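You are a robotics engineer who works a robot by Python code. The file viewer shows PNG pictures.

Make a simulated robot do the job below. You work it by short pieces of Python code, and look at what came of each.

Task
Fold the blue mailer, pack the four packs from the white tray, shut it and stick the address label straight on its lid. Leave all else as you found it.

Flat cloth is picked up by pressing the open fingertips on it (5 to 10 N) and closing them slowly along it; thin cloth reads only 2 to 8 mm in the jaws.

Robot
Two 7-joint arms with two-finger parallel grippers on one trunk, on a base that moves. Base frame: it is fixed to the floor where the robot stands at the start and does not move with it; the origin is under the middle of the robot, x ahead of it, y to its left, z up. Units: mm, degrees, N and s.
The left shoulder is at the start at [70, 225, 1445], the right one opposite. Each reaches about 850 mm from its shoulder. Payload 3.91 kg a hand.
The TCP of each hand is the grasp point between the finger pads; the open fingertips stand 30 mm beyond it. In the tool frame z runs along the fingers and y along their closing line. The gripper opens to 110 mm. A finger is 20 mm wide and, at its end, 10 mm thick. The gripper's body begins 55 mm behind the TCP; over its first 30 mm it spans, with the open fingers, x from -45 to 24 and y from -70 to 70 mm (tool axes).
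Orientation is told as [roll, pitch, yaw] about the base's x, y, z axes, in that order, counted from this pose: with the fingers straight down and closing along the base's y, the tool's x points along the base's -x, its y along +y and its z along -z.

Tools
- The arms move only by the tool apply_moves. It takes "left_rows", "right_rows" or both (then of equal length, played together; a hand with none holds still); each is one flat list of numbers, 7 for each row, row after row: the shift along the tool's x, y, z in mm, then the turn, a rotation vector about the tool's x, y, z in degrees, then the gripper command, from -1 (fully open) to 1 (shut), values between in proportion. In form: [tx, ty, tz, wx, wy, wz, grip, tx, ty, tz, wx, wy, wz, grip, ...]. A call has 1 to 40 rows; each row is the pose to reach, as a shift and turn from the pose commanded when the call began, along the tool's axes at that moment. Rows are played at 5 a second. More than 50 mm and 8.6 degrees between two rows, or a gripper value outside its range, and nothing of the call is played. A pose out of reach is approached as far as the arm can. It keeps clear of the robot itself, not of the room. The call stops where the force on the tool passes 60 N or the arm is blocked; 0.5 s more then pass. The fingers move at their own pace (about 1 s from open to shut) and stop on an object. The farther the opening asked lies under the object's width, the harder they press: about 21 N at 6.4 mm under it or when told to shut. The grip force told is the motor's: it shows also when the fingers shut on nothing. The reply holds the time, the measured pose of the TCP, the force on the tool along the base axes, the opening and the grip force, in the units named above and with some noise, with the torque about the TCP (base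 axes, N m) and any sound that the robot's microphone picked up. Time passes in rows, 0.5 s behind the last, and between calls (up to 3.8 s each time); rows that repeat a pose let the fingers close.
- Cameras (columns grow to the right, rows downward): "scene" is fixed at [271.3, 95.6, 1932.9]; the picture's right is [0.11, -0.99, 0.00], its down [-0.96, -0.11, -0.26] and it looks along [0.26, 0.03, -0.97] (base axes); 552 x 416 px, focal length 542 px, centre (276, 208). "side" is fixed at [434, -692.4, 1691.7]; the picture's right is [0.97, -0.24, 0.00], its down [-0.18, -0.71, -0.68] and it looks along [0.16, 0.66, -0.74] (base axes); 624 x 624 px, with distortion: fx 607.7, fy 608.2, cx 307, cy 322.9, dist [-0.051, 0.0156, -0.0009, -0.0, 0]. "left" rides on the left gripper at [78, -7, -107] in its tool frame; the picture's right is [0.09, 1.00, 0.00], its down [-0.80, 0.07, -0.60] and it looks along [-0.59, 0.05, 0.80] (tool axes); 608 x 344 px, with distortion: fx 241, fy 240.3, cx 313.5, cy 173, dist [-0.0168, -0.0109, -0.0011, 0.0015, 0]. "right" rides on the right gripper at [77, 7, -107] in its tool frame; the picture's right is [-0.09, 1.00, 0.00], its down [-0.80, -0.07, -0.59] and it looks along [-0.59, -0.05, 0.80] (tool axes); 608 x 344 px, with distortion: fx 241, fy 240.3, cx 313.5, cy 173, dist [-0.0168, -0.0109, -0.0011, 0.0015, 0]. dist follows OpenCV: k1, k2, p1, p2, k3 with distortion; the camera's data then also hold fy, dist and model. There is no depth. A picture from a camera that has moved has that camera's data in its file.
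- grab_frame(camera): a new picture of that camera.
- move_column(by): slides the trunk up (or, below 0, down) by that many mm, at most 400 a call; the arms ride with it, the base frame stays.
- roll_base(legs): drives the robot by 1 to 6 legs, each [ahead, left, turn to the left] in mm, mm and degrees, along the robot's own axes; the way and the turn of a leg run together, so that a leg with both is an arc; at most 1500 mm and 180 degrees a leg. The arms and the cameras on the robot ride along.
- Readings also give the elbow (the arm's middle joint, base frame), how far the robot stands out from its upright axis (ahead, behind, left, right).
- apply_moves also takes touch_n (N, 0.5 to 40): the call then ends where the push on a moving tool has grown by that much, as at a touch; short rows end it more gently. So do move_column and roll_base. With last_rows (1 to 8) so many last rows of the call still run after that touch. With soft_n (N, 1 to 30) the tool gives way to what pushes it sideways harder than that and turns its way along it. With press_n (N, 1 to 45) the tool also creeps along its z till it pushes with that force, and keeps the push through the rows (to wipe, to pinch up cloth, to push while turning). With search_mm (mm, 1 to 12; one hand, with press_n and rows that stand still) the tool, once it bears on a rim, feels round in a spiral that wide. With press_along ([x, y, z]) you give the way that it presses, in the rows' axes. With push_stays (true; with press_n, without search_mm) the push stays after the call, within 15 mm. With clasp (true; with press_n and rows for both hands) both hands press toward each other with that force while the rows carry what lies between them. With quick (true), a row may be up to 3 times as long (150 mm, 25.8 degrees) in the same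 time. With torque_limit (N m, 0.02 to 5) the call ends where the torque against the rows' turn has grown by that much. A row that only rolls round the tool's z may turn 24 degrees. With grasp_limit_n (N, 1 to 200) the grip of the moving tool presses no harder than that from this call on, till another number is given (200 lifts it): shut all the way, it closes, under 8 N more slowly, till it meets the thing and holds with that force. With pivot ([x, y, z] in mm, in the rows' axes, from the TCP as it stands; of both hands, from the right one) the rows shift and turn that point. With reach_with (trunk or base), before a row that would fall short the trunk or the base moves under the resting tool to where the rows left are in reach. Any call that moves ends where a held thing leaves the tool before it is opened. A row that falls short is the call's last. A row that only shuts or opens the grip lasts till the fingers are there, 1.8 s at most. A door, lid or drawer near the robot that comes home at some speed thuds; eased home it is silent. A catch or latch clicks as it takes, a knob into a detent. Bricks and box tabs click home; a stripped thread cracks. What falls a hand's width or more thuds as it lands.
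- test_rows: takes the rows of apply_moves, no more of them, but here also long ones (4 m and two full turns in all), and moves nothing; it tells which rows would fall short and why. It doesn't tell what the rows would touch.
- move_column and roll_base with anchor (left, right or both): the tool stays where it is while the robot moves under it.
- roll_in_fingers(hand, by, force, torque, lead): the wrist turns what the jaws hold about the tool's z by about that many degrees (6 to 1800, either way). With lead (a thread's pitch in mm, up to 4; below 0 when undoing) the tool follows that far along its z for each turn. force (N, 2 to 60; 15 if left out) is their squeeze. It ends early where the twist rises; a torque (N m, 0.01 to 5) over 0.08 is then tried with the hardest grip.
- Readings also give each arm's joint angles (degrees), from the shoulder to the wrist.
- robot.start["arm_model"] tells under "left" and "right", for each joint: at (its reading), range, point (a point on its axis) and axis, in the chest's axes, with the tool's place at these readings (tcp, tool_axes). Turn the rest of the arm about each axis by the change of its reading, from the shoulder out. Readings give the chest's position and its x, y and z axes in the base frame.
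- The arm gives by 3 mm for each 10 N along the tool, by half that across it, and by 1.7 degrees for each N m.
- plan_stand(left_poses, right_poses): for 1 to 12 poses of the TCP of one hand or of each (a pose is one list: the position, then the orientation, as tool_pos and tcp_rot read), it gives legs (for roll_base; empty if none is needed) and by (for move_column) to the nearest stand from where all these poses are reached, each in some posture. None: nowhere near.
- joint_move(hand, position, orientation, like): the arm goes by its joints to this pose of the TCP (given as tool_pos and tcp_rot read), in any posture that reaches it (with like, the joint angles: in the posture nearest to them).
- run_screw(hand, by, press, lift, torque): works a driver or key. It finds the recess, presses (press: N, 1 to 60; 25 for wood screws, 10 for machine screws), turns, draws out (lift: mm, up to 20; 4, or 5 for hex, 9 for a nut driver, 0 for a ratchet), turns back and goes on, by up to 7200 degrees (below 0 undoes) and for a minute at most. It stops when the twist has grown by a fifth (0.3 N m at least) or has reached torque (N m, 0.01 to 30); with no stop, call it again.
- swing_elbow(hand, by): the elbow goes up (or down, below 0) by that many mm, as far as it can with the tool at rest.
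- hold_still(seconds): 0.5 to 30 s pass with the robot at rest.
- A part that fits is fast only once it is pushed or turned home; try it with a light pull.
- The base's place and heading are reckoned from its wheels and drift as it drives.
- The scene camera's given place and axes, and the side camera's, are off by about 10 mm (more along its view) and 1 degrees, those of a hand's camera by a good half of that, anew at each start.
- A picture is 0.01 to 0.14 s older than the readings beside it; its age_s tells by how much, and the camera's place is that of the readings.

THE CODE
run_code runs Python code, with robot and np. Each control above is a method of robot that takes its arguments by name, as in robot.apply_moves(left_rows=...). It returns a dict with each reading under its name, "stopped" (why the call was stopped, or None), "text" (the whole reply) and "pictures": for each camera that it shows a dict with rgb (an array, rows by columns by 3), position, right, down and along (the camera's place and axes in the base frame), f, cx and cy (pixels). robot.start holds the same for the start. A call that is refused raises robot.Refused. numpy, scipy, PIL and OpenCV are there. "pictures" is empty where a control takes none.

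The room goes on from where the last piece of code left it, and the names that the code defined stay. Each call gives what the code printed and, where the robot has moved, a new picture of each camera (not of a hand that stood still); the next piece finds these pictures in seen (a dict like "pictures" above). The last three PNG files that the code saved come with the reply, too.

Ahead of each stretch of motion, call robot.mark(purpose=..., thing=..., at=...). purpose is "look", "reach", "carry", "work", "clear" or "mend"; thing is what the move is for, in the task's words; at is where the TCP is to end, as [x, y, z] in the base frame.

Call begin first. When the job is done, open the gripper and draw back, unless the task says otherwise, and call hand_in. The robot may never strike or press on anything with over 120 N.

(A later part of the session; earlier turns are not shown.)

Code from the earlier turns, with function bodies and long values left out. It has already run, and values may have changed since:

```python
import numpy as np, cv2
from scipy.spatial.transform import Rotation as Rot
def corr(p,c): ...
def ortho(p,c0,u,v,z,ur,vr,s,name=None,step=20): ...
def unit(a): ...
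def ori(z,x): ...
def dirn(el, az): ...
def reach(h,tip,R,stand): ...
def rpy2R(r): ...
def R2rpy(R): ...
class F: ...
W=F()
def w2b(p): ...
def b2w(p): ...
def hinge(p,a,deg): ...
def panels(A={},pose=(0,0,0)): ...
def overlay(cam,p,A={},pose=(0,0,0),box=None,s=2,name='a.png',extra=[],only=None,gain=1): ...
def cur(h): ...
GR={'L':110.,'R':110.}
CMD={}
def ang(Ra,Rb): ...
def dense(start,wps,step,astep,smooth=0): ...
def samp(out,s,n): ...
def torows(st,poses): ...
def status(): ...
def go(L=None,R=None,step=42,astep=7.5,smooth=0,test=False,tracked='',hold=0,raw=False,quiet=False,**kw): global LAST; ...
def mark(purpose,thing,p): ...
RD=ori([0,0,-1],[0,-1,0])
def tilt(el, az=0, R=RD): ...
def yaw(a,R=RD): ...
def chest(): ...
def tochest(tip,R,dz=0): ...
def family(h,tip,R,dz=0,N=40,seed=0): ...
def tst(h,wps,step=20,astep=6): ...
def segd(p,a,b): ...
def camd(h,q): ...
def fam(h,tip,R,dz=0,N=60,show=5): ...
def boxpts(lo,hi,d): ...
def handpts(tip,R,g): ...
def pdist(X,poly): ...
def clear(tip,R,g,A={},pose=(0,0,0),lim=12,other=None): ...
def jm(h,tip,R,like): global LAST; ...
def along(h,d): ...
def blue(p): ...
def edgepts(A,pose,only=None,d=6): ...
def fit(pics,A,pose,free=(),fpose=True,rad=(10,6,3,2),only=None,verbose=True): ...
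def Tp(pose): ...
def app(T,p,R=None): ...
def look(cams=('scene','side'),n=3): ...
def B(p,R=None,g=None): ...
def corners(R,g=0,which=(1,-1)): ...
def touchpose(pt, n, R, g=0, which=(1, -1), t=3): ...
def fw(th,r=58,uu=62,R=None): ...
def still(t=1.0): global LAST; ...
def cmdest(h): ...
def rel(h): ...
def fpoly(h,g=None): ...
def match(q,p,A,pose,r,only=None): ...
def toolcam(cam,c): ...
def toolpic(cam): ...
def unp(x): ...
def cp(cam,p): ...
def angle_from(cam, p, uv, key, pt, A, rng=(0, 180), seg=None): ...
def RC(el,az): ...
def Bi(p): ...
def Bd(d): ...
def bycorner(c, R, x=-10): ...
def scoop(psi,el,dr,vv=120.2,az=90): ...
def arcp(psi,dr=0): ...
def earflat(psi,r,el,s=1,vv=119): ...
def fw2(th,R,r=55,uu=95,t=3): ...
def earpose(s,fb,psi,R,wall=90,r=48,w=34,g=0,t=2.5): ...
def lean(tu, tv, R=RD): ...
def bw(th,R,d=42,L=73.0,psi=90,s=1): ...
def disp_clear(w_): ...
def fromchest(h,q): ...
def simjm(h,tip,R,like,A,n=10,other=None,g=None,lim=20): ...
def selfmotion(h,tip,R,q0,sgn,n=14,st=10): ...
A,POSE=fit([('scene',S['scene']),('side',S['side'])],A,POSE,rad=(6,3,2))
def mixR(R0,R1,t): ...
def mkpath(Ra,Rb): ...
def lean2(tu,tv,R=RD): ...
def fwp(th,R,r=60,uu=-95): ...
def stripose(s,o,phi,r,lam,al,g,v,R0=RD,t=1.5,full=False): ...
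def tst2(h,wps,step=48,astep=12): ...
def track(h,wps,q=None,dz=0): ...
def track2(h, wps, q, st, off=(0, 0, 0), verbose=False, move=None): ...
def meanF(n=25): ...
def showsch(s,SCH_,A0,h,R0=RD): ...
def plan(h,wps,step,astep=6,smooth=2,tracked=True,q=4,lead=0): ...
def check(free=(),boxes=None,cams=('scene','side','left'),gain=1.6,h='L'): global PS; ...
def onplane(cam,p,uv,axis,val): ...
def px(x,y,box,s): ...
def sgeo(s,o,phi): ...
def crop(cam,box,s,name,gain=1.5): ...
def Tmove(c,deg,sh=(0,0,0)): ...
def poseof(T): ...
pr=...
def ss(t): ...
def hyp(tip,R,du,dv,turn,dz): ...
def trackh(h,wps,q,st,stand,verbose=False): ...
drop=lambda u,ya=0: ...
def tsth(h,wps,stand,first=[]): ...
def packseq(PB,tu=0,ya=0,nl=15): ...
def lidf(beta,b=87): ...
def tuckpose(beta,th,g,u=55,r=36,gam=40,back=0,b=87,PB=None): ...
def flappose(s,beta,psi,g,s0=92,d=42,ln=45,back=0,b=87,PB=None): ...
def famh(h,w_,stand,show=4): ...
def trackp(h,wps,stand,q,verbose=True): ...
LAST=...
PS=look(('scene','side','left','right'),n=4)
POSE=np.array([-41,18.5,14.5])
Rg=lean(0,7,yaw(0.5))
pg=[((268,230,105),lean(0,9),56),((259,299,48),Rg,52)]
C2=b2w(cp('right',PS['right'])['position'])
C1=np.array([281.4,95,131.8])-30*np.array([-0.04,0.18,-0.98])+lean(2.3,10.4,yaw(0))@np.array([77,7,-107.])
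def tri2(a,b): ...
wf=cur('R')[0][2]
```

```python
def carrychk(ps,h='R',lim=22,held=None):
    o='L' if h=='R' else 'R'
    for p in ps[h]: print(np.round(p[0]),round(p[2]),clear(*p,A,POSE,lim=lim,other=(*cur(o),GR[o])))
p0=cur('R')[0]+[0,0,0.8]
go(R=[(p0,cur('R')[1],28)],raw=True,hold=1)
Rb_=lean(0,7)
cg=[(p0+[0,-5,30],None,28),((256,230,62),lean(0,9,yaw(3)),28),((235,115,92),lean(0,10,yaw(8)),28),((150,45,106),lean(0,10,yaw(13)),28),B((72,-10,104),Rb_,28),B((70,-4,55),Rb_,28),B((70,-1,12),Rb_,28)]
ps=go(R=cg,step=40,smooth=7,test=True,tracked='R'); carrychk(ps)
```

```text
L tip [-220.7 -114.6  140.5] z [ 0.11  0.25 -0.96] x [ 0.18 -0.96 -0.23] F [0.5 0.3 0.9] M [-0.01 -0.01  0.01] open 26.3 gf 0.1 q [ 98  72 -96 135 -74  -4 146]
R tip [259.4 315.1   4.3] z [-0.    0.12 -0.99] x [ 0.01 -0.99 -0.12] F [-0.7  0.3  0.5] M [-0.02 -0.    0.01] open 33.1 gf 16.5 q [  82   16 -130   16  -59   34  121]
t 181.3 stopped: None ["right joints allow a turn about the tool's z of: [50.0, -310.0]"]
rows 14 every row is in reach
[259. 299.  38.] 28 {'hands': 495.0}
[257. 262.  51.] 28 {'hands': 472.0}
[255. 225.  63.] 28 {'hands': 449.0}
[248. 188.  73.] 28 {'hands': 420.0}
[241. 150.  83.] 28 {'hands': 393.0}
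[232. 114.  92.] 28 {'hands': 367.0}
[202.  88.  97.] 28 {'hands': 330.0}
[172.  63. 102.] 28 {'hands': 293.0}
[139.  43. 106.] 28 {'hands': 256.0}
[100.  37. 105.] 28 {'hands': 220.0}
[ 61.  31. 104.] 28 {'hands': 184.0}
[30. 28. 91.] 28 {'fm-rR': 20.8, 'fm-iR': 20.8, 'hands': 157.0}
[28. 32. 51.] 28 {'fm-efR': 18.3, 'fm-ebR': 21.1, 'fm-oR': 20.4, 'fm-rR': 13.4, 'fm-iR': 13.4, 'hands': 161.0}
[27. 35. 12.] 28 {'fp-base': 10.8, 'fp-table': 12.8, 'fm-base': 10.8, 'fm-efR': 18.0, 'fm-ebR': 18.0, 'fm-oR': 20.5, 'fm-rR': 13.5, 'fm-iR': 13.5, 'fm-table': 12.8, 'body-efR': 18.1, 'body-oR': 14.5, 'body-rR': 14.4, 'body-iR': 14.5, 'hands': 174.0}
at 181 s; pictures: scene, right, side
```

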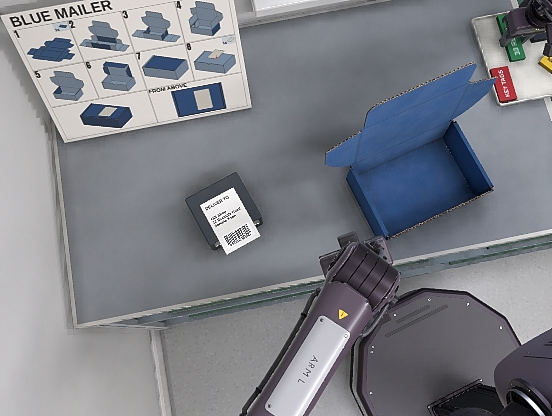

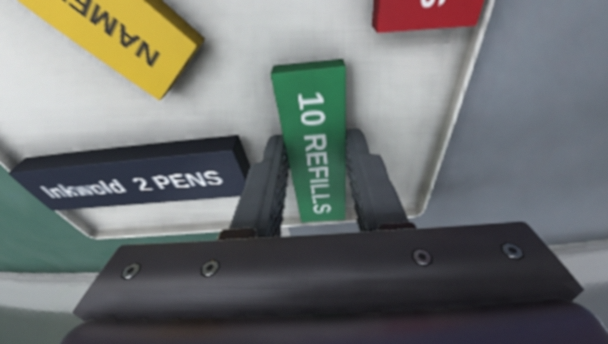

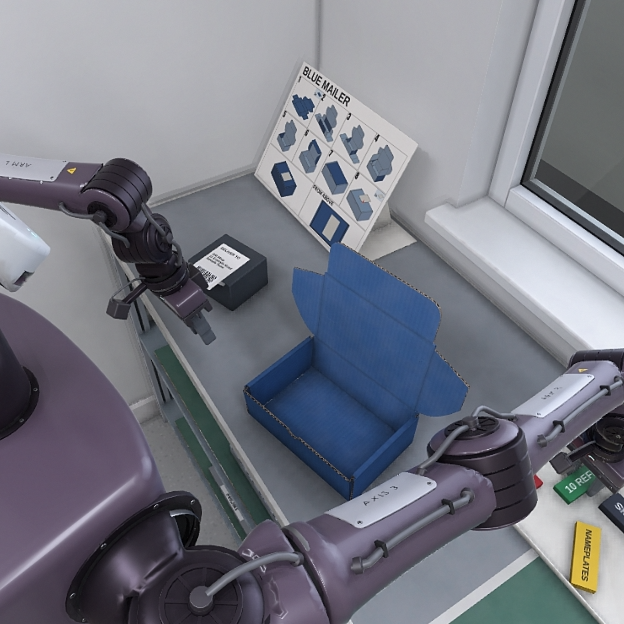

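```python
mark('carry','green pack (10 refills)',B((70,-1,4)))
go(R=cg,step=40,smooth=7,tracked='R')
if LAST['stopped'] is None:
    go(R=[B((70,-1,w),Rb_,28) for w in (8,5.5,3,0.5)],raw=True,tracked='R',touch_n=2.5)
PS=look(('scene','right'),n=3); overlay('right',PS['right'],A,POSE,box=(0,0,608,240),s=2,name='a.png',gain=1.3);
```

```text
L tip [-221.4 -114.9  140.4] z [ 0.11  0.25 -0.96] x [ 0.18 -0.96 -0.23] F [ 1.6 -0.   0.2] M [ 0.02 -0.01 -0.01] open 26.3 gf 0.1 q [ 98  72 -96 135 -75  -3 146]
R tip [26.  32.2 13. ] z [-0.03  0.12 -0.99] x [ 0.25 -0.96 -0.12] F [-0.3 -0.1 -0.3] M [-0.03 -0.   -0.02] open 33.1 gf 16.4 q [  92   22 -113   98  -66   -8  166]
t 184.7 stopped: None ["right joints allow a turn about the tool's z of: [10.0, -350.0]"]
L tip [-221.3 -114.7  140.2] z [ 0.11  0.25 -0.96] x [ 0.18 -0.96 -0.23] F [0.2 0.2 0.1] M [-0.03 -0.03  0.04] open 26.3 gf 0.0 q [ 98  72 -96 135 -75  -3 146]
R tip [24.2 32.5  2. ] z [-0.03  0.12 -0.99] x [ 0.25 -0.96 -0.12] F [ 0.6 -0.9 -0.1] M [0.03 0.   0.  ] open 33.1 gf 16.0 q [  91   22 -113   97  -65   -9  165]
t 186.2 stopped: stopped in row 4 (right hand): the force on the tool changed by as much as was asked; the commanded pose now lies on the row's line, as far along as the tool got ["right joints allow a turn about the tool's z of: [10.0, -350.0]", "stopped in row 4 (right hand): the force on the tool changed by as much as was asked; the commanded pose now lies on the row's line, as far along as the tool got"]
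at 186 s; pictures: scene, right, side, a.png
```

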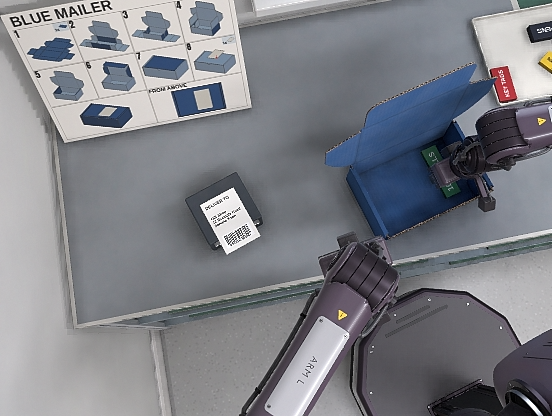

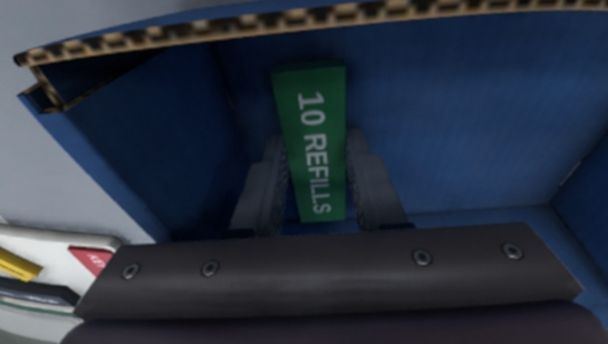

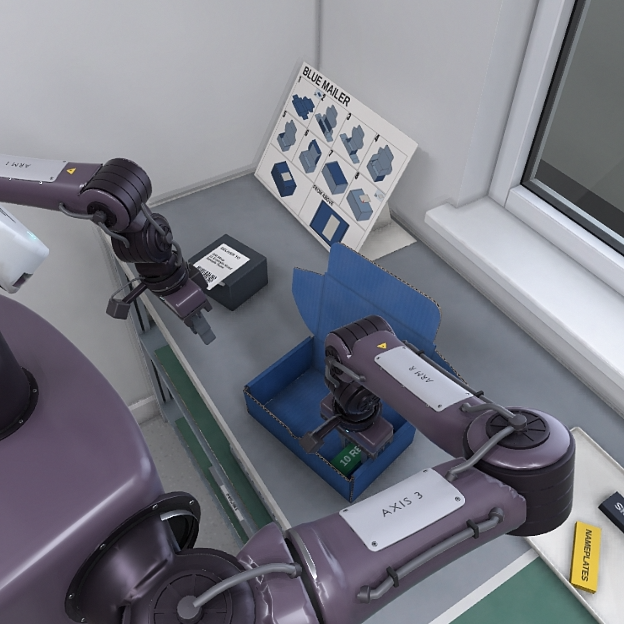

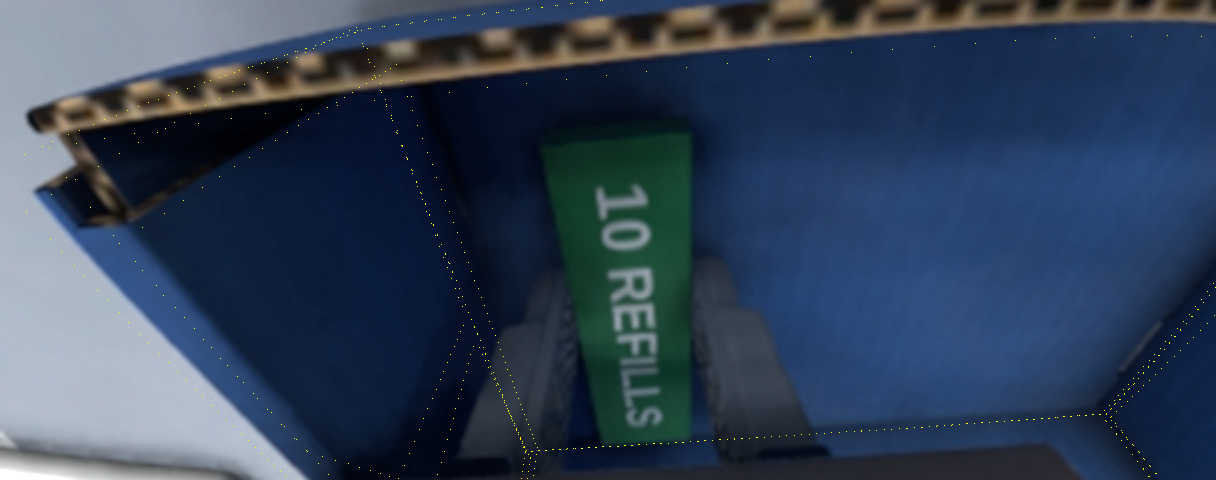

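```python
p0,R0=cur('R')
mark('clear','green pack (10 refills)',B((70,-12,100)))
go(R=[(p0+[0,0,1],R0,42)],raw=True,hold=1,quiet=True); print(LAST['right_opening'])
pr=[B((68,-8,50),Rb_,42),B((72,-12,100),Rb_,42),((150,50,102),lean(0,8,yaw(10)),48),((232,130,72),lean(0,4,yaw(3)),56),((235,210,38),RD,56),((235,215,18),RD,56)]
ps=go(R=pr,step=40,smooth=7,test=True,tracked='R'); carrychk(ps,lim=14)
mark('reach','red pack (key tags)',(235,215,11.5))
go(R=pr,step=40,smooth=7,tracked='R')
PS=look(('scene','right'),n=4); ortho(cp('right',PS['right']),W.o,W.R[:,0],W.R[:,1],W.o[2]+9,(160,420),(140,320),4.4,'a.png');
```

```text
Traceback (most recent call last):
  File "code143", line 3, in <module>
    go(R=[(p0+[0,0,1],R0,42)],raw=True,hold=1,quiet=True); print(LAST['right_opening'])
    ~~^^^^^^^^^^^^^^^^^^^^^^^^^^^^^^^^^^^^^^^^^^^^^^^^^^^
  File "code9", line 51, in go
    LAST=robot.apply_moves(**args,**kw)
Refused: row 1 steps farther than a row can; nothing moved
at 186 s; pictures: scene, side
```

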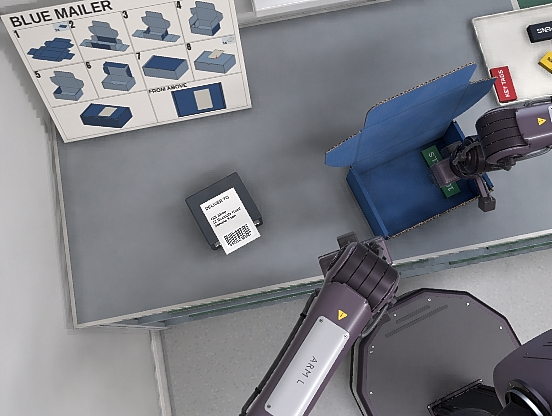

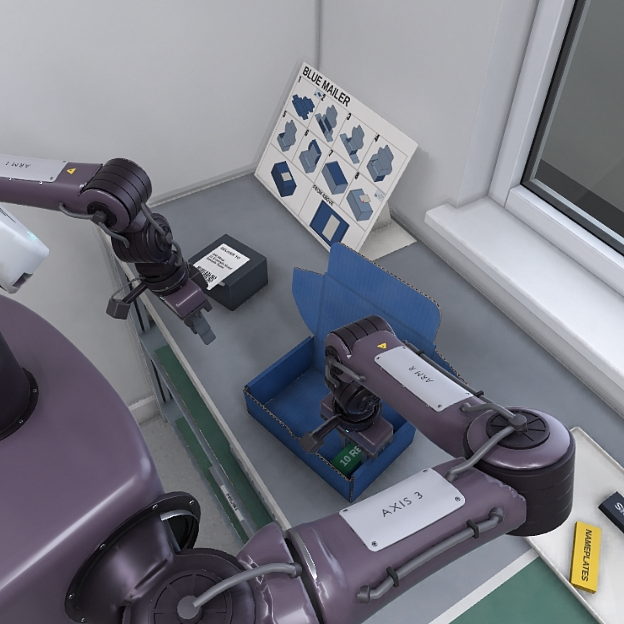

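```python
import types
dep={}
for k,f in list(globals().items()):
    if isinstance(f,types.FunctionType) and f.__globals__ is globals():
        def names(co): 
            s=set(co.co_names)
            for c_ in co.co_consts:
                if isinstance(c_,types.CodeType): s|=names(c_)
            return s
        for n_ in names(f.__code__):
            if n_ in globals() and not callable(globals()[n_]) and not isinstance(globals()[n_],types.ModuleType): dep.setdefault(n_,[]).append(k)
print({k:v[:4] for k,v in dep.items()})
```

```text
{'PS': ['crop', 'check'], 'robot': ['avg', 'go', 'mark', 'tst'], 'T': ['ray', 'proj', 'corr', 'ortho'], 'OBS': ['add'], 'x': ['bundle', 'fit'], 'CAMS': ['bundle'], 'CC': ['cp'], 'GFIX': ['cp'], 'AM': ['fk', 'ik', 'reach', 'family'], 'B2C': ['reach'], 'R0': ['rpy2R', 'R2rpy'], 'o': ['w2b', 'b2w'], 'R': ['w2b', 'b2w', 'cur', 'status'], 'W': ['w2b', 'b2w', 'cur', 'status'], 'HN': ['cur', 'status', 'go', 'family'], 'LAST': ['cur', 'status', 'go', 'chest'], 'CMD': ['go', 'rel', 'plan'], 'GR': ['go', 'tst', 'rel', 'simjm'], '_body': ['handpts'], '_cam': ['handpts'], '_wr': ['handpts'], '_EL': ['edgepts'], 'POSE': ['B', 'res', 'angle_from', 'Bi'], 'RF': ['fw'], 'S': ['toolcam', 'toolpic', 'res'], 'TP': ['res'], 'FO': ['res'], 'slots': ['res'], 'M': ['res'], 'r0': ['scoop'], 'pb': ['scoop'], 'ps0': ['arcp'], 'p': ['arcp'], 'A': ['check', 'carrychk'], 'cB': ['hyp'], 'pre': ['packseq'], 'EX': ['tuckpose', 'flappose'], 'PB': ['wF'], 'C2': ['tri2'], 'C1': ['tri2']}
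at 186 s; pictures: none, as the robot has not moved
```

```python
R0=np.diag([-1.,1,-1]); _RREF=R0.copy()
def rpy2R(r): return Rot.from_euler('xyz',r,degrees=True).as_matrix()@_RREF
status()
pa,Ra=cur('R'); assert Ra[2,2]<-0.98 and abs(Ra[0,0]-0.25)<0.03
mark('clear','green pack (10 refills)',B((70,-12,100)))
go(R=[(pa+[0,0,1],Ra,42)],raw=True,hold=1,quiet=True); print(LAST['right_opening'])
pr=[B((68,-8,50),Rb_,42),B((72,-12,100),Rb_,42),((150,50,102),lean(0,8,yaw(10)),48),((232,130,72),lean(0,4,yaw(3)),56),((235,210,38),RD,56),((235,215,18),RD,56)]
ps=go(R=pr,step=40,smooth=7,test=True,tracked='R'); carrychk(ps,lim=14)
mark('reach','red pack (key tags)',(235,215,11.5))
go(R=pr,step=40,smooth=7,tracked='R')
PS=look(('scene','right'),n=4); ortho(cp('right',PS['right']),W.o,W.R[:,0],W.R[:,1],W.o[2]+9,(160,420),(140,320),4.4,'a.png');
```

```text
L tip [-221.3 -114.7  140.2] z [ 0.11  0.25 -0.96] x [ 0.18 -0.96 -0.23] F [0.2 0.2 0.1] M [-0.03 -0.03  0.04] open 26.3 gf 0.0 q [ 98  72 -96 135 -75  -3 146]
R tip [24.2 32.5  2. ] z [-0.03  0.12 -0.99] x [ 0.25 -0.96 -0.12] F [ 0.6 -0.9 -0.1] M [0.03 0.   0.  ] open 33.1 gf 16.0 q [  91   22 -113   97  -65   -9  165]
t 186.2 stopped: stopped in row 4 (right hand): the force on the tool changed by as much as was asked; the commanded pose now lies on the row's line, as far along as the tool got ["right joints allow a turn about the tool's z of: [10.0, -350.0]", "stopped in row 4 (right hand): the force on the tool changed by as much as was asked; the commanded pose now lies on the row's line, as far along as the tool got"]
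42.2
rows 12 every row is in reach
[26. 29. 39.] 42 {'fm-efR': 13.3, 'fm-rR': 8.8, 'fm-iR': 8.8, 'hands': 162.0}
[29. 26. 76.] 42 {'fm-rR': 12.4, 'fm-iR': 12.4, 'hands': 156.0}
[ 48.  28. 100.] 43 {'hands': 173.0}
[ 84.  36. 101.] 45 {'hands': 207.0}
[120.  44. 101.] 46 {'hands': 241.0}
[154.  54. 100.] 48 {'hands': 275.0}
[179.  79.  91.] 51 {'hands': 309.0}
[205. 103.  82.] 53 {'hands': 344.0}
[229. 128.  73.] 56 {'hands': 380.0}
[233. 161.  59.] 56 {'hands': 404.0}
[234. 194.  45.] 56 {'hands': 426.0}
[235. 215.  18.] 56 {'hands': 440.0}
L tip [-220.5 -114.6  140.5] z [ 0.11  0.25 -0.96] x [ 0.18 -0.96 -0.23] F [0.2 0.4 0.2] M [ 0.04  0.02 -0.01] open 26.3 gf 0.1 q [ 98  72 -96 135 -75  -3 146]
R tip [237.3 217.7  16. ] z [-0.01  0.   -1.  ] x [ 0. -1. -0.] F [-0.7 -0.2  0.2] M [-0.02  0.01  0.  ] open 56.0 gf 0.0 q [  92   36 -118   61  -67   14  133]
t 191.1 stopped: None ["right joints allow a turn about the tool's z of: [50.0, -320.0]"]
at 191 s; pictures: scene, right, side, a.png
```

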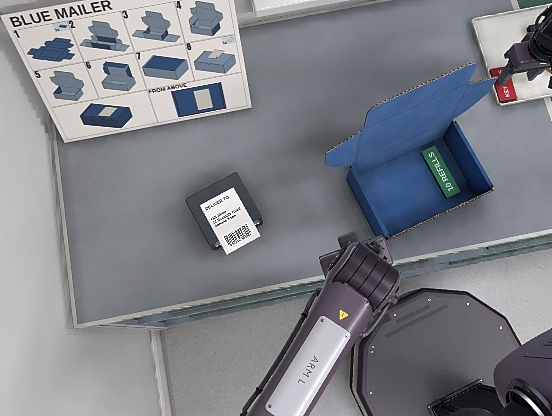

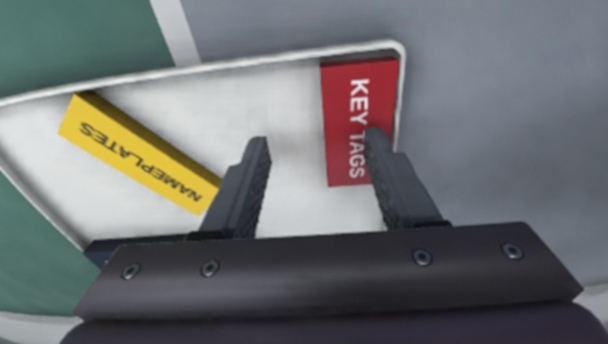

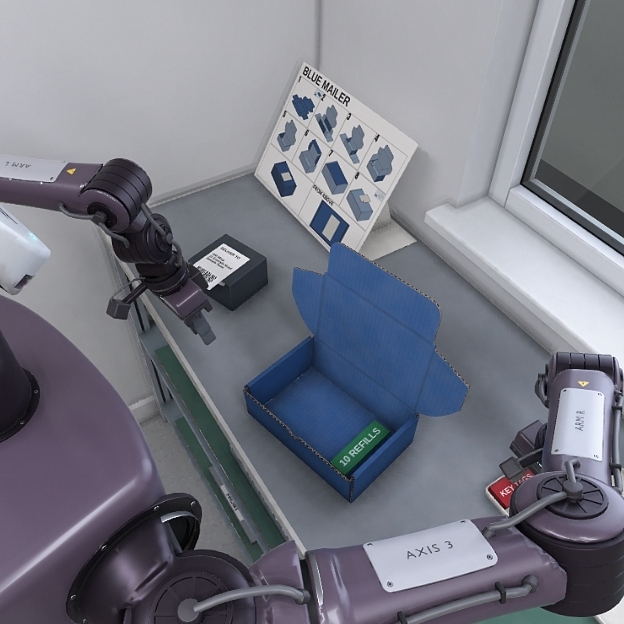

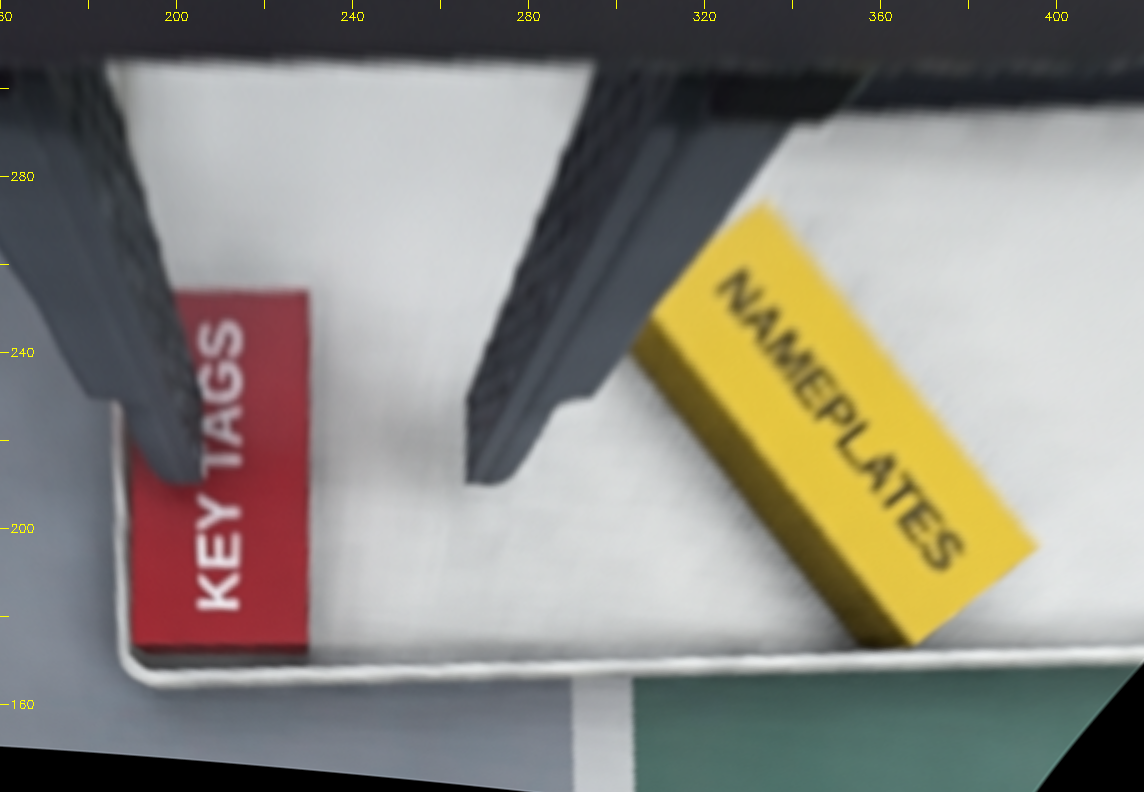

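```python
pa,Ra=cur('R')
mark('work','red pack (key tags): slide it out of the corner',pa+[21,4,-4.5])
go(R=[(pa+[0,-1,-d],Ra,56) for d in (2.5,5,7.5,10)],raw=True,touch_n=2,quiet=True)
pa,Ra=cur('R'); print(pa,LAST['stopped'])
if LAST['stopped']:
    go(R=[(pa+np.array([22,4,0])*t,Ra,56) for t in (0,0,0,.12,.3,.5,.7,.88,1)],raw=True,press_n=3)
PS=look(('scene','right'),n=4); ortho(cp('right',PS['right']),W.o,W.R[:,0],W.R[:,1],W.o[2]+9,(160,420),(140,320),4.4,'a.png');
```

```text
[238.35 218.05  14.57] stopped in row 3 (right hand): the force on the tool changed by as much as was asked; the commanded pose now lies on the row's line, as far along as the tool got
L tip [-220.8 -114.9  140.6] z [ 0.11  0.25 -0.96] x [ 0.18 -0.96 -0.23] F [ 0.2  0.3 -0.5] M [ 0.04 -0.01  0.  ] open 26.3 gf 0.0 q [ 98  72 -96 135 -75  -3 146]
R tip [258.4 221.4  13. ] z [-0.01  0.   -1.  ] x [ 0. -1. -0.] F [-1.6 -1.5  4.1] M [-0.05  0.17 -0.01] open 56.5 gf 1.0 q [  92   38 -118   60  -66   14  130]
t 194.4 stopped: None ["right joints allow a turn about the tool's z of: [50.0, -310.0]"]
at 194 s; pictures: scene, right, side, a.png
```

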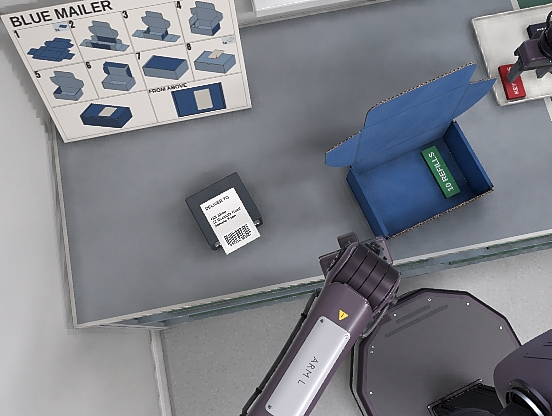

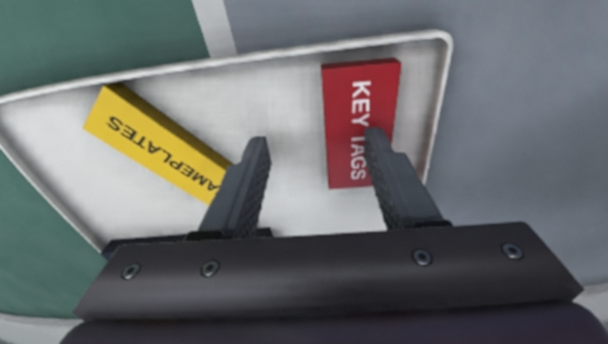

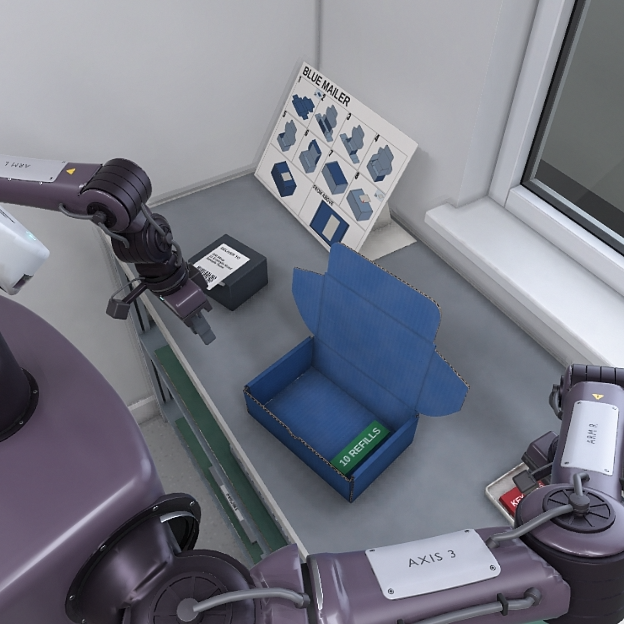

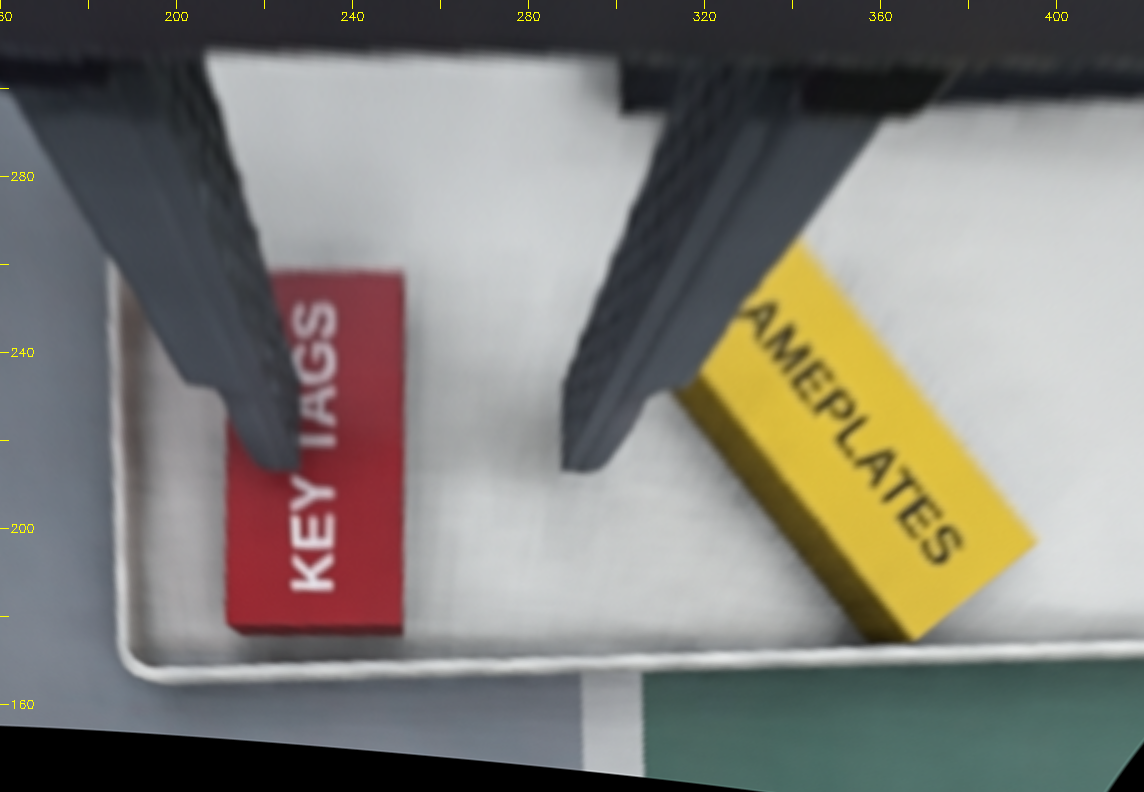

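```python
pa,Ra=cur('R')
mark('reach','red pack (key tags)',(232,218,3.6))
go(R=[((257,221,19),RD,52),((236,218.5,19.5),RD,52),((232,218,16),RD,52),((232,218,4),RD,52)],step=11,smooth=2,tracked=rel('R'))
go(R=[(CMD['R'][0],RD,35)],raw=True,hold=1,tracked='R')
Rv=lean(0,3)
cr=[((233,214,34),None,35),((228,120,84),lean(0,6,yaw(6)),35),((150,42,104),lean(0,7,yaw(12)),35),B((30,-24,104),Rv,35),B((20,-23,70),Rv,35),B((19,-22,10),Rv,35)]
ps=go(R=cr,step=40,smooth=7,test=True,tracked='R'); carrychk(ps,lim=18)
```

```text
L tip [-220.6 -114.6  140.5] z [ 0.11  0.25 -0.96] x [ 0.18 -0.96 -0.23] F [-0.8 -0.2  0.5] M [ 0.02 -0.02 -0.02] open 26.3 gf 0.0 q [ 98  72 -96 135 -75  -3 146]
R tip [233.8 218.2   1.9] z [ 0.01 -0.   -1.  ] x [ 0. -1.  0.] F [ 0.4  0.3 -0.3] M [-0.01  0.    0.01] open 51.7 gf 0.1 q [  90   34 -117   58  -67   13  132]
t 196.4 stopped: None ["right joints allow a turn about the tool's z of: [50.0, -320.0]"]
L tip [-220.6 -114.6  140.5] z [ 0.11  0.25 -0.96] x [ 0.18 -0.96 -0.23] F [-0.1  0.4 -0.5] M [-0.   -0.01  0.  ] open 26.3 gf 0.1 q [ 98  72 -96 135 -75  -3 146]
R tip [233.7 218.1   4.2] z [ 0.01  0.   -1.  ] x [ 0. -1.  0.] F [ 1.2 -1.1 -0.3] M [-0.02  0.01 -0.02] open 39.2 gf 12.6 q [  90   34 -116   59  -67   13  132]
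t 197.8 stopped: None ['left_mean force: [0.15, -0.06, -0.11]', 'right_mean force: [-0.15, -0.13, 0.12]', "right joints allow a turn about the tool's z of: [50.0, -320.0]"]
rows 13 every row is in reach
[233. 205.  39.] 35 {'hands': 430.0}
[231. 172.  56.] 35 {'hands': 408.0}
[229. 139.  74.] 35 {'hands': 383.0}
[216. 108.  87.] 35 {'hands': 354.0}
[189.  81.  94.] 35 {'hands': 318.0}
[162.  54. 101.] 35 {'hands': 283.0}
[129.  37. 104.] 35 {'hands': 247.0}
[ 92.  27. 104.] 35 {'hands': 210.0}
[ 54.  18. 104.] 35 {'hands': 174.0}
[ 17.   8. 104.] 35 {'hands': 137.0}
[-11.   2.  87.] 35 {'hands': 111.0}
[-16.   1.  49.] 35 {'hands': 112.0}
[-17.   2.  10.] 35 {'fp-base': 9.5, 'fp-table': 11.5, 'fm-base': 9.5, 'fm-table': 11.5, 'hands': 129.0}
at 198 s; pictures: scene, right, side
```

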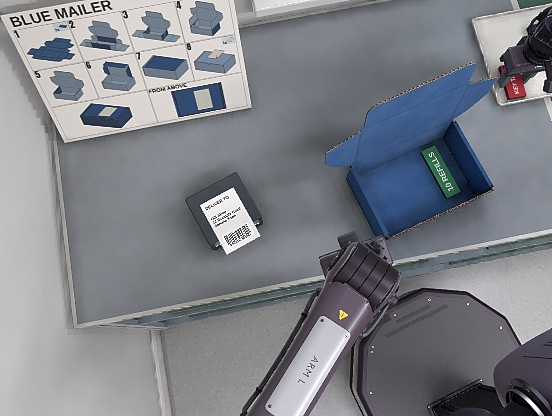

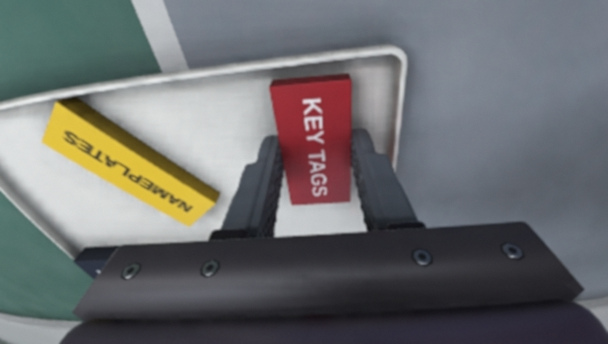

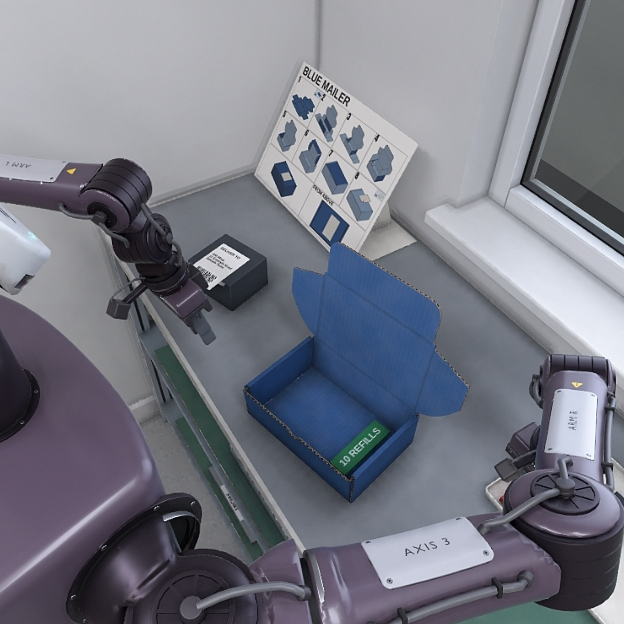

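```python
cr=[((233,214,34),None,35),((228,120,84),lean(0,6,yaw(6)),35),((150,48,104),lean(0,7,yaw(12)),35),B((22,-8,104),Rv,35),B((11,-4,70),Rv,35),B((10,-2,10),Rv,35)]
mark('carry','red pack (key tags)',B((10,-2,3)))
go(R=cr,step=40,smooth=7,quiet=True)
assert LAST['stopped'] is None
go(R=[B((10,-2,w),Rv,35) for w in (7,4.5,2,-0.5)],raw=True,tracked='R',touch_n=2.5)
pa,Ra=cur('R')
mark('clear','red pack (key tags)',B((12,-8,100)))
go(R=[(pa+[0,0,1],Ra,50)],raw=True,hold=1,quiet=True); print(LAST['right_opening'])
# yellow corners from the ortho pictures
Y=np.array([[305,251.5],[333.5,274.5],[396,196.5],[368,174]]); yc=Y.mean(0); yd=unit((Y[0]+Y[1])/2-(Y[2]+Y[3])/2); ya=np.degrees(np.arctan2(-yd[0],yd[1])); print(yc,ya)
Ry=yaw(ya); yg=yc+[-3,-1.5]
pr=[B((10,-5,50),Rv,50),B((20,-10,100),Rv,50),((150,50,102),lean(0,6,yaw(20)),52),((290,140,76),yaw(32),56),((*(yg+[-4,-8]),48),Ry,56),((*yg,30),Ry,56)]
ps=go(R=pr,step=40,smooth=7,test=True,tracked='R'); carrychk(ps,lim=14)
mark('reach','yellow pack (nameplates)',(*yg,4))
go(R=pr,step=40,smooth=7,tracked='R')
PS=look(('scene','right'),n=4); ortho(cp('right',PS['right']),W.o,W.R[:,0],W.R[:,1],W.o[2]+11,(260,480),(140,360),4.6,'a.png');
```

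```text
L tip [-221.3 -114.8  140.3] z [ 0.11  0.25 -0.96] x [ 0.18 -0.96 -0.23] F [ 0.5 -0.8  0.6] M [ 0.01 -0.    0.  ] open 26.3 gf 0.1 q [ 98  72 -96 135 -75  -3 146]
R tip [-32.5  19.9   5.5] z [-0.01  0.05 -1.  ] x [ 0.25 -0.97 -0.05] F [-0.2 -0.7 -0.3] M [ 0.   -0.02  0.  ] open 39.2 gf 11.9 q [  91   10 -113   86  -67   -1  167]
t 202.8 stopped: stopped in row 4 (right hand): the force on the tool changed by as much as was asked; the commanded pose now lies on the row's line, as far along as the tool got ["right joints allow a turn about the tool's z of: [10.0, -360.0]", "stopped in row 4 (right hand): the force on the tool changed by as much as was asked; the commanded pose now lies on the row's line, as far along as the tool got"]
50.3
[350.62 224.12] 38.90609574640582
rows 14 every row is in reach
[-30.  17.  46.] 50 {'hands': 112.0}
[-23.  15.  84.] 50 {'hands': 109.0}
[  6.  19. 100.] 50 {'hands': 135.0}
[ 45.  27. 101.] 51 {'hands': 171.0}
[ 83.  36. 101.] 51 {'hands': 208.0}
[121.  44. 102.] 52 {'hands': 246.0}
[158.  55. 100.] 52 {'hands': 285.0}
[191.  76.  94.] 53 {'hands': 325.0}
[223.  97.  88.] 54 {'hands': 365.0}
[255. 118.  82.] 55 {'hands': 405.0}
[287. 139.  76.] 56 {'hands': 444.0}
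[310. 168.  65.] 56 {'hands': 478.0}
[332. 199.  54.] 56 {'hands': 512.0}
[348. 223.  30.] 56 {'hands': 540.0}
L tip [-220.  -114.8  140.9] z [ 0.11  0.25 -0.96] x [ 0.18 -0.96 -0.23] F [-0.   0.3  0.3] M [ 0.01  0.01 -0.03] open 26.3 gf 0.0 q [ 98  72 -96 135 -74  -4 146]
R tip [351.1 223.7  28.2] z [-0.01  0.   -1.  ] x [ 0.62 -0.78 -0.01] F [0.6 0.9 0.3] M [ 0.01 -0.01  0.01] open 56.4 gf 0.0 q [  97   46 -126   60  -64   20   84]
t 206.9 stopped: None ["right joints allow a turn about the tool's z of: [100.0, -260.0]"]
at 207 s; pictures: scene, right, side, a.png
```

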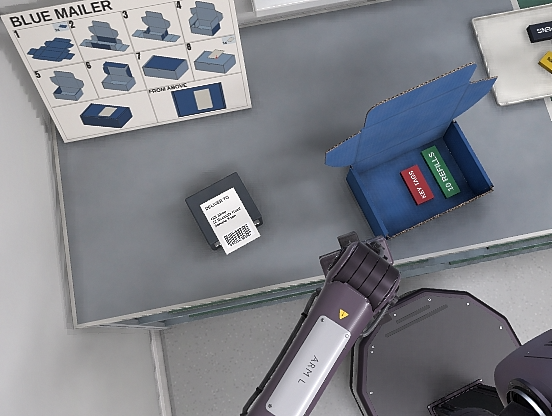

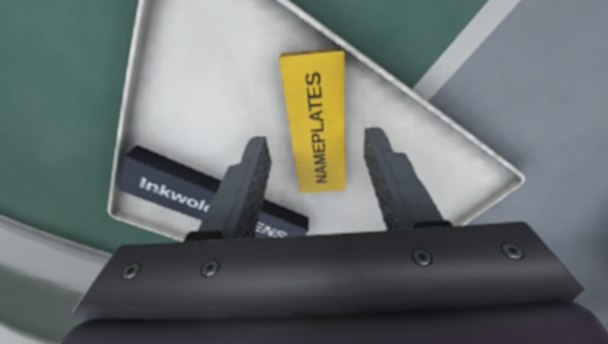

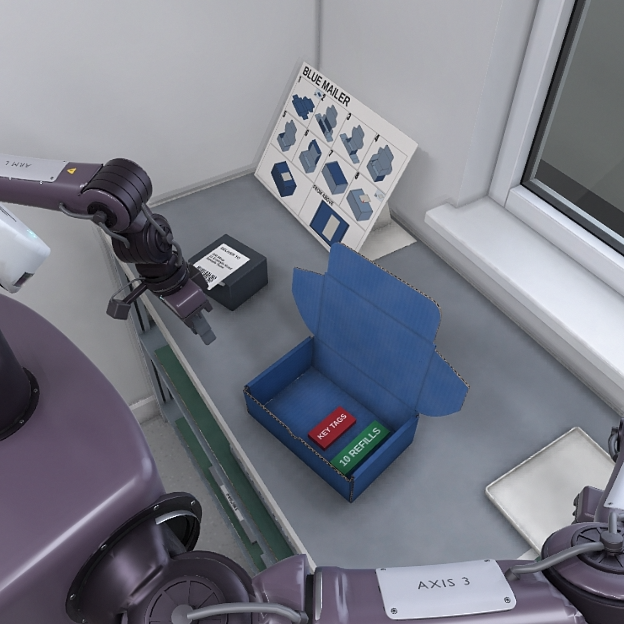

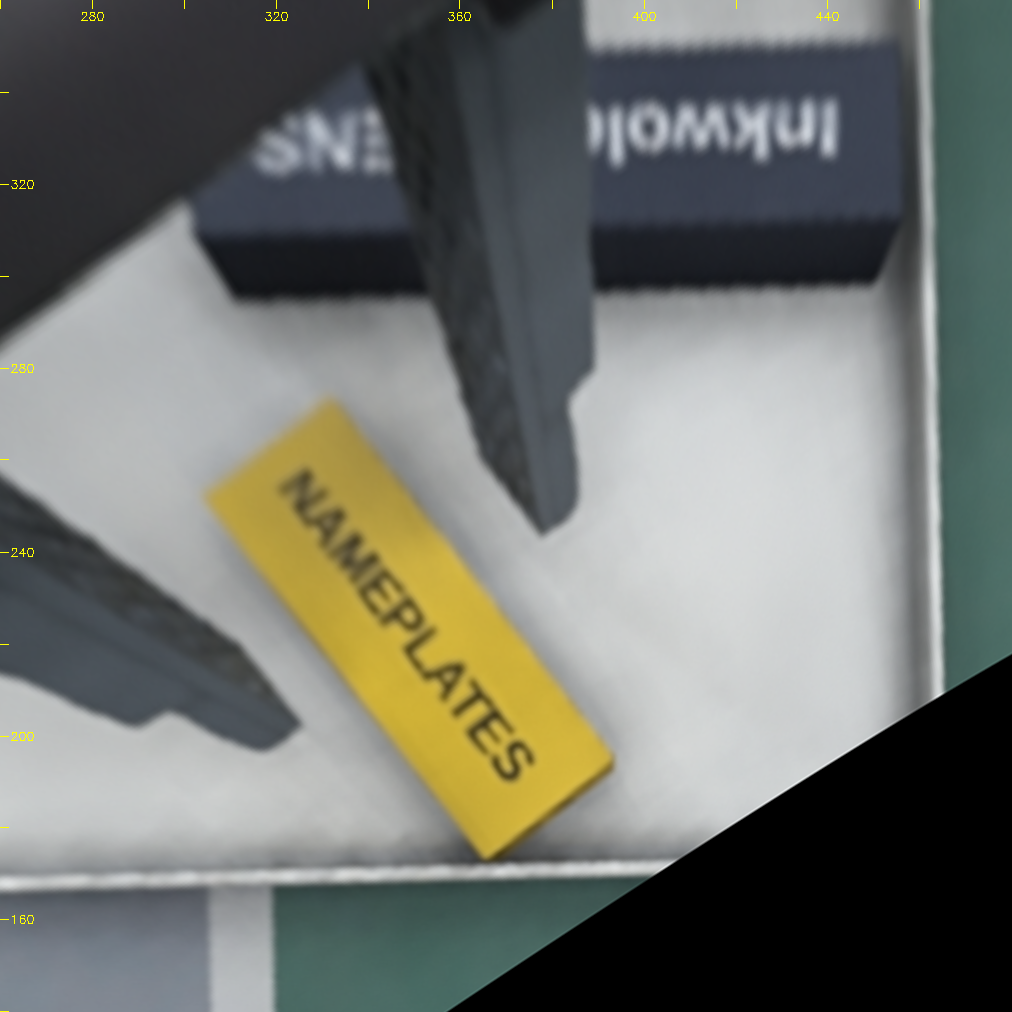

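```python
pa,Ra=cur('R')
go(R=[((349.8,223,14),Ry,56),((349.5,223,4.8),Ry,56)],raw=True,quiet=True); print(cur('R')[0],LAST['right_force'])
go(R=[(CMD['R'][0],Ry,30)],raw=True,hold=1,tracked='R')
for Rv in (lean(0,3),lean(2,3,yaw(2)),lean(3,3,yaw(4))):
    cy=[((345,216,36),None,30),((262,116,84),lean(0,4,yaw(30)),30),((150,46,104),lean(0,6,yaw(23)),30),B((-32,-6,104),Rv,30),B((-47,0,70),Rv,30),B((-48,3,10),Rv,30)]
    ps=go(R=cy,step=40,smooth=7,test=True)
carrychk(ps,lim=18)
```

```text
[347.42 220.1    4.97] [-0.1, -0.1, -0.6]
L tip [-220.2 -114.8  138.8] z [ 0.11  0.25 -0.96] x [ 0.18 -0.96 -0.23] F [ 0.4 -0.8  0.5] M [-0.01  0.02  0.  ] open 26.3 gf 0.1 q [ 99  72 -96 135 -75  -3 146]
R tip [347.1 220.5   5.2] z [ 0. -0. -1.] x [ 0.63 -0.77  0.  ] F [1.2 1.9 0.4] M [0.05 0.01 0.03] open 35.4 gf 20.4 q [  93   45 -122   58  -64   17   82]
t 210.0 stopped: None ['left_mean force: [0.17, 0.17, -0.11]', 'right_mean force: [0.53, 0.06, 0.24]', "right joints allow a turn about the tool's z of: [100.0, -260.0]"]
rows 16 every row is in reach
rows 16 every row is in reach
rows 16 every row is in reach
[339. 209.  39.] 30 {'hands': 523.0}
[316. 181.  53.] 30 {'hands': 487.0}
[293. 154.  66.] 30 {'hands': 452.0}
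[270. 126.  79.] 30 {'hands': 417.0}
[241. 103.  88.] 30 {'hands': 380.0}
[208.  82.  94.] 30 {'hands': 342.0}
[176.  62.  99.] 30 {'hands': 304.0}
[142.  45. 104.] 30 {'hands': 266.0}
[104.  37. 104.] 30 {'hands': 229.0}
[ 65.  30. 104.] 30 {'hands': 193.0}
[ 27.  23. 104.] 30 {'hands': 157.0}
[-11.  16. 104.] 30 {'hands': 122.0}
[-49.   9. 104.] 30 {'hands': 89.0}
[-79.   6.  86.] 30 {'hands': 69.0}
[-87.   8.  49.] 30 {'hands': 74.0}
[-88.   9.  10.] 30 {'fp-base': 10.2, 'fp-table': 12.2, 'fm-base': 8.2, 'fm-table': 10.2, 'body-rL': 17.9, 'body-iL': 17.9, 'hands': 87.0}
at 210 s; pictures: scene, right, side
```

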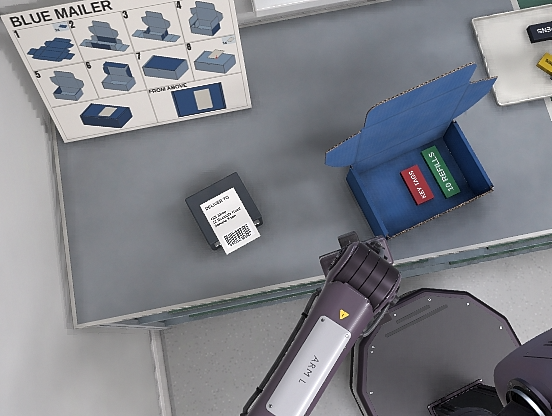

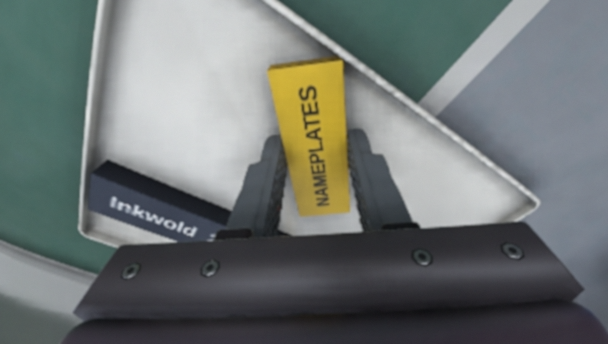

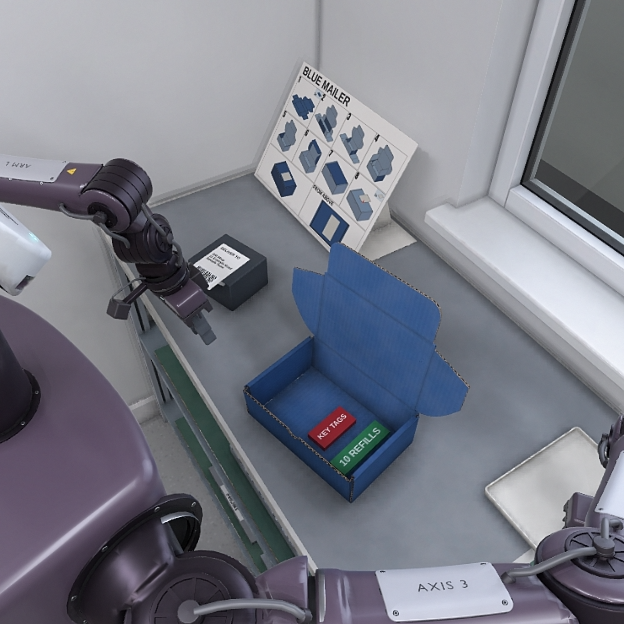

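```python
Rv=lean(0,2)
cy=[((345,216,36),None,30),((262,116,84),lean(0,4,yaw(30)),30),((150,46,104),lean(0,5,yaw(23)),30),B((-30,-4,104),Rv,30),B((-45,2,70),Rv,30),B((-46,4,10),Rv,30)]
mark('carry','yellow pack (nameplates)',B((-46,4,3)))
go(R=cy,step=40,smooth=7,quiet=True)
assert LAST['stopped'] is None
go(R=[B((-46,4,w),Rv,30) for w in (7,4.5,2,-0.5)],raw=True,tracked='R',touch_n=2.5)
pa,Ra=cur('R')
mark('clear','yellow pack (nameplates)',B((-40,-8,100)))
go(R=[(pa+[0,0,1],Ra,46)],raw=True,hold=1,quiet=True); print(LAST['right_opening'])
def navypath(nl,u=376,v=326):
    Rn=lean(0,nl,yaw(91.3))
    return [B((-45,0,50),Rv,46),B((-32,-10,100),lean(0,3,yaw(3)),46),((150,40,102),lean(0,7,yaw(42)),52),((310,150,80),lean(0,nl,yaw(72)),56),((u-8,v-25,48),Rn,56),((u,v-4,30),Rn,56),((u,v,8),Rn,56)]
for nl in (6,8,10,12): print(nl,tst2('R',[(np.array(a,float),b,c) for a,b,c in navypath(nl)])[:160])
print(b2w(LAST['chest position']))
```

```text
L tip [-221.8 -113.7  139.4] z [ 0.11  0.25 -0.96] x [ 0.18 -0.96 -0.23] F [ 0.5 -0.8  0.4] M [-0.02 -0.02 -0.01] open 26.3 gf 0.1 q [ 99  72 -96 135 -75  -3 147]
R tip [-87.9  10.3   7.1] z [-0.01  0.04 -1.  ] x [ 0.25 -0.97 -0.04] F [-0.1  0.3 -0.4] M [-0.02  0.04 -0.01] open 35.0 gf 19.8 q [  90    0 -113   76  -68    4  168]
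t 214.8 stopped: stopped in row 3 (right hand): the force on the tool changed by as much as was asked; the commanded pose now lies on the row's line, as far along as the tool got ["right joints allow a turn about the tool's z of: [10.0, -360.0]", "stopped in row 3 (right hand): the force on the tool changed by as much as was asked; the commanded pose now lies on the row's line, as far along as the tool got"]
46.2
6 right hand would fall short: row 7 (row 7: joint 3 at its end (1 is at the shoulder); short by 23.0 mm and 0.0 degrees; another posture of the arm reaches the l
8 every row is in reach
10 every row is in reach
12 every row is in reach
[  79.46 -433.99  412.07]
at 216 s; pictures: scene, right, side
```

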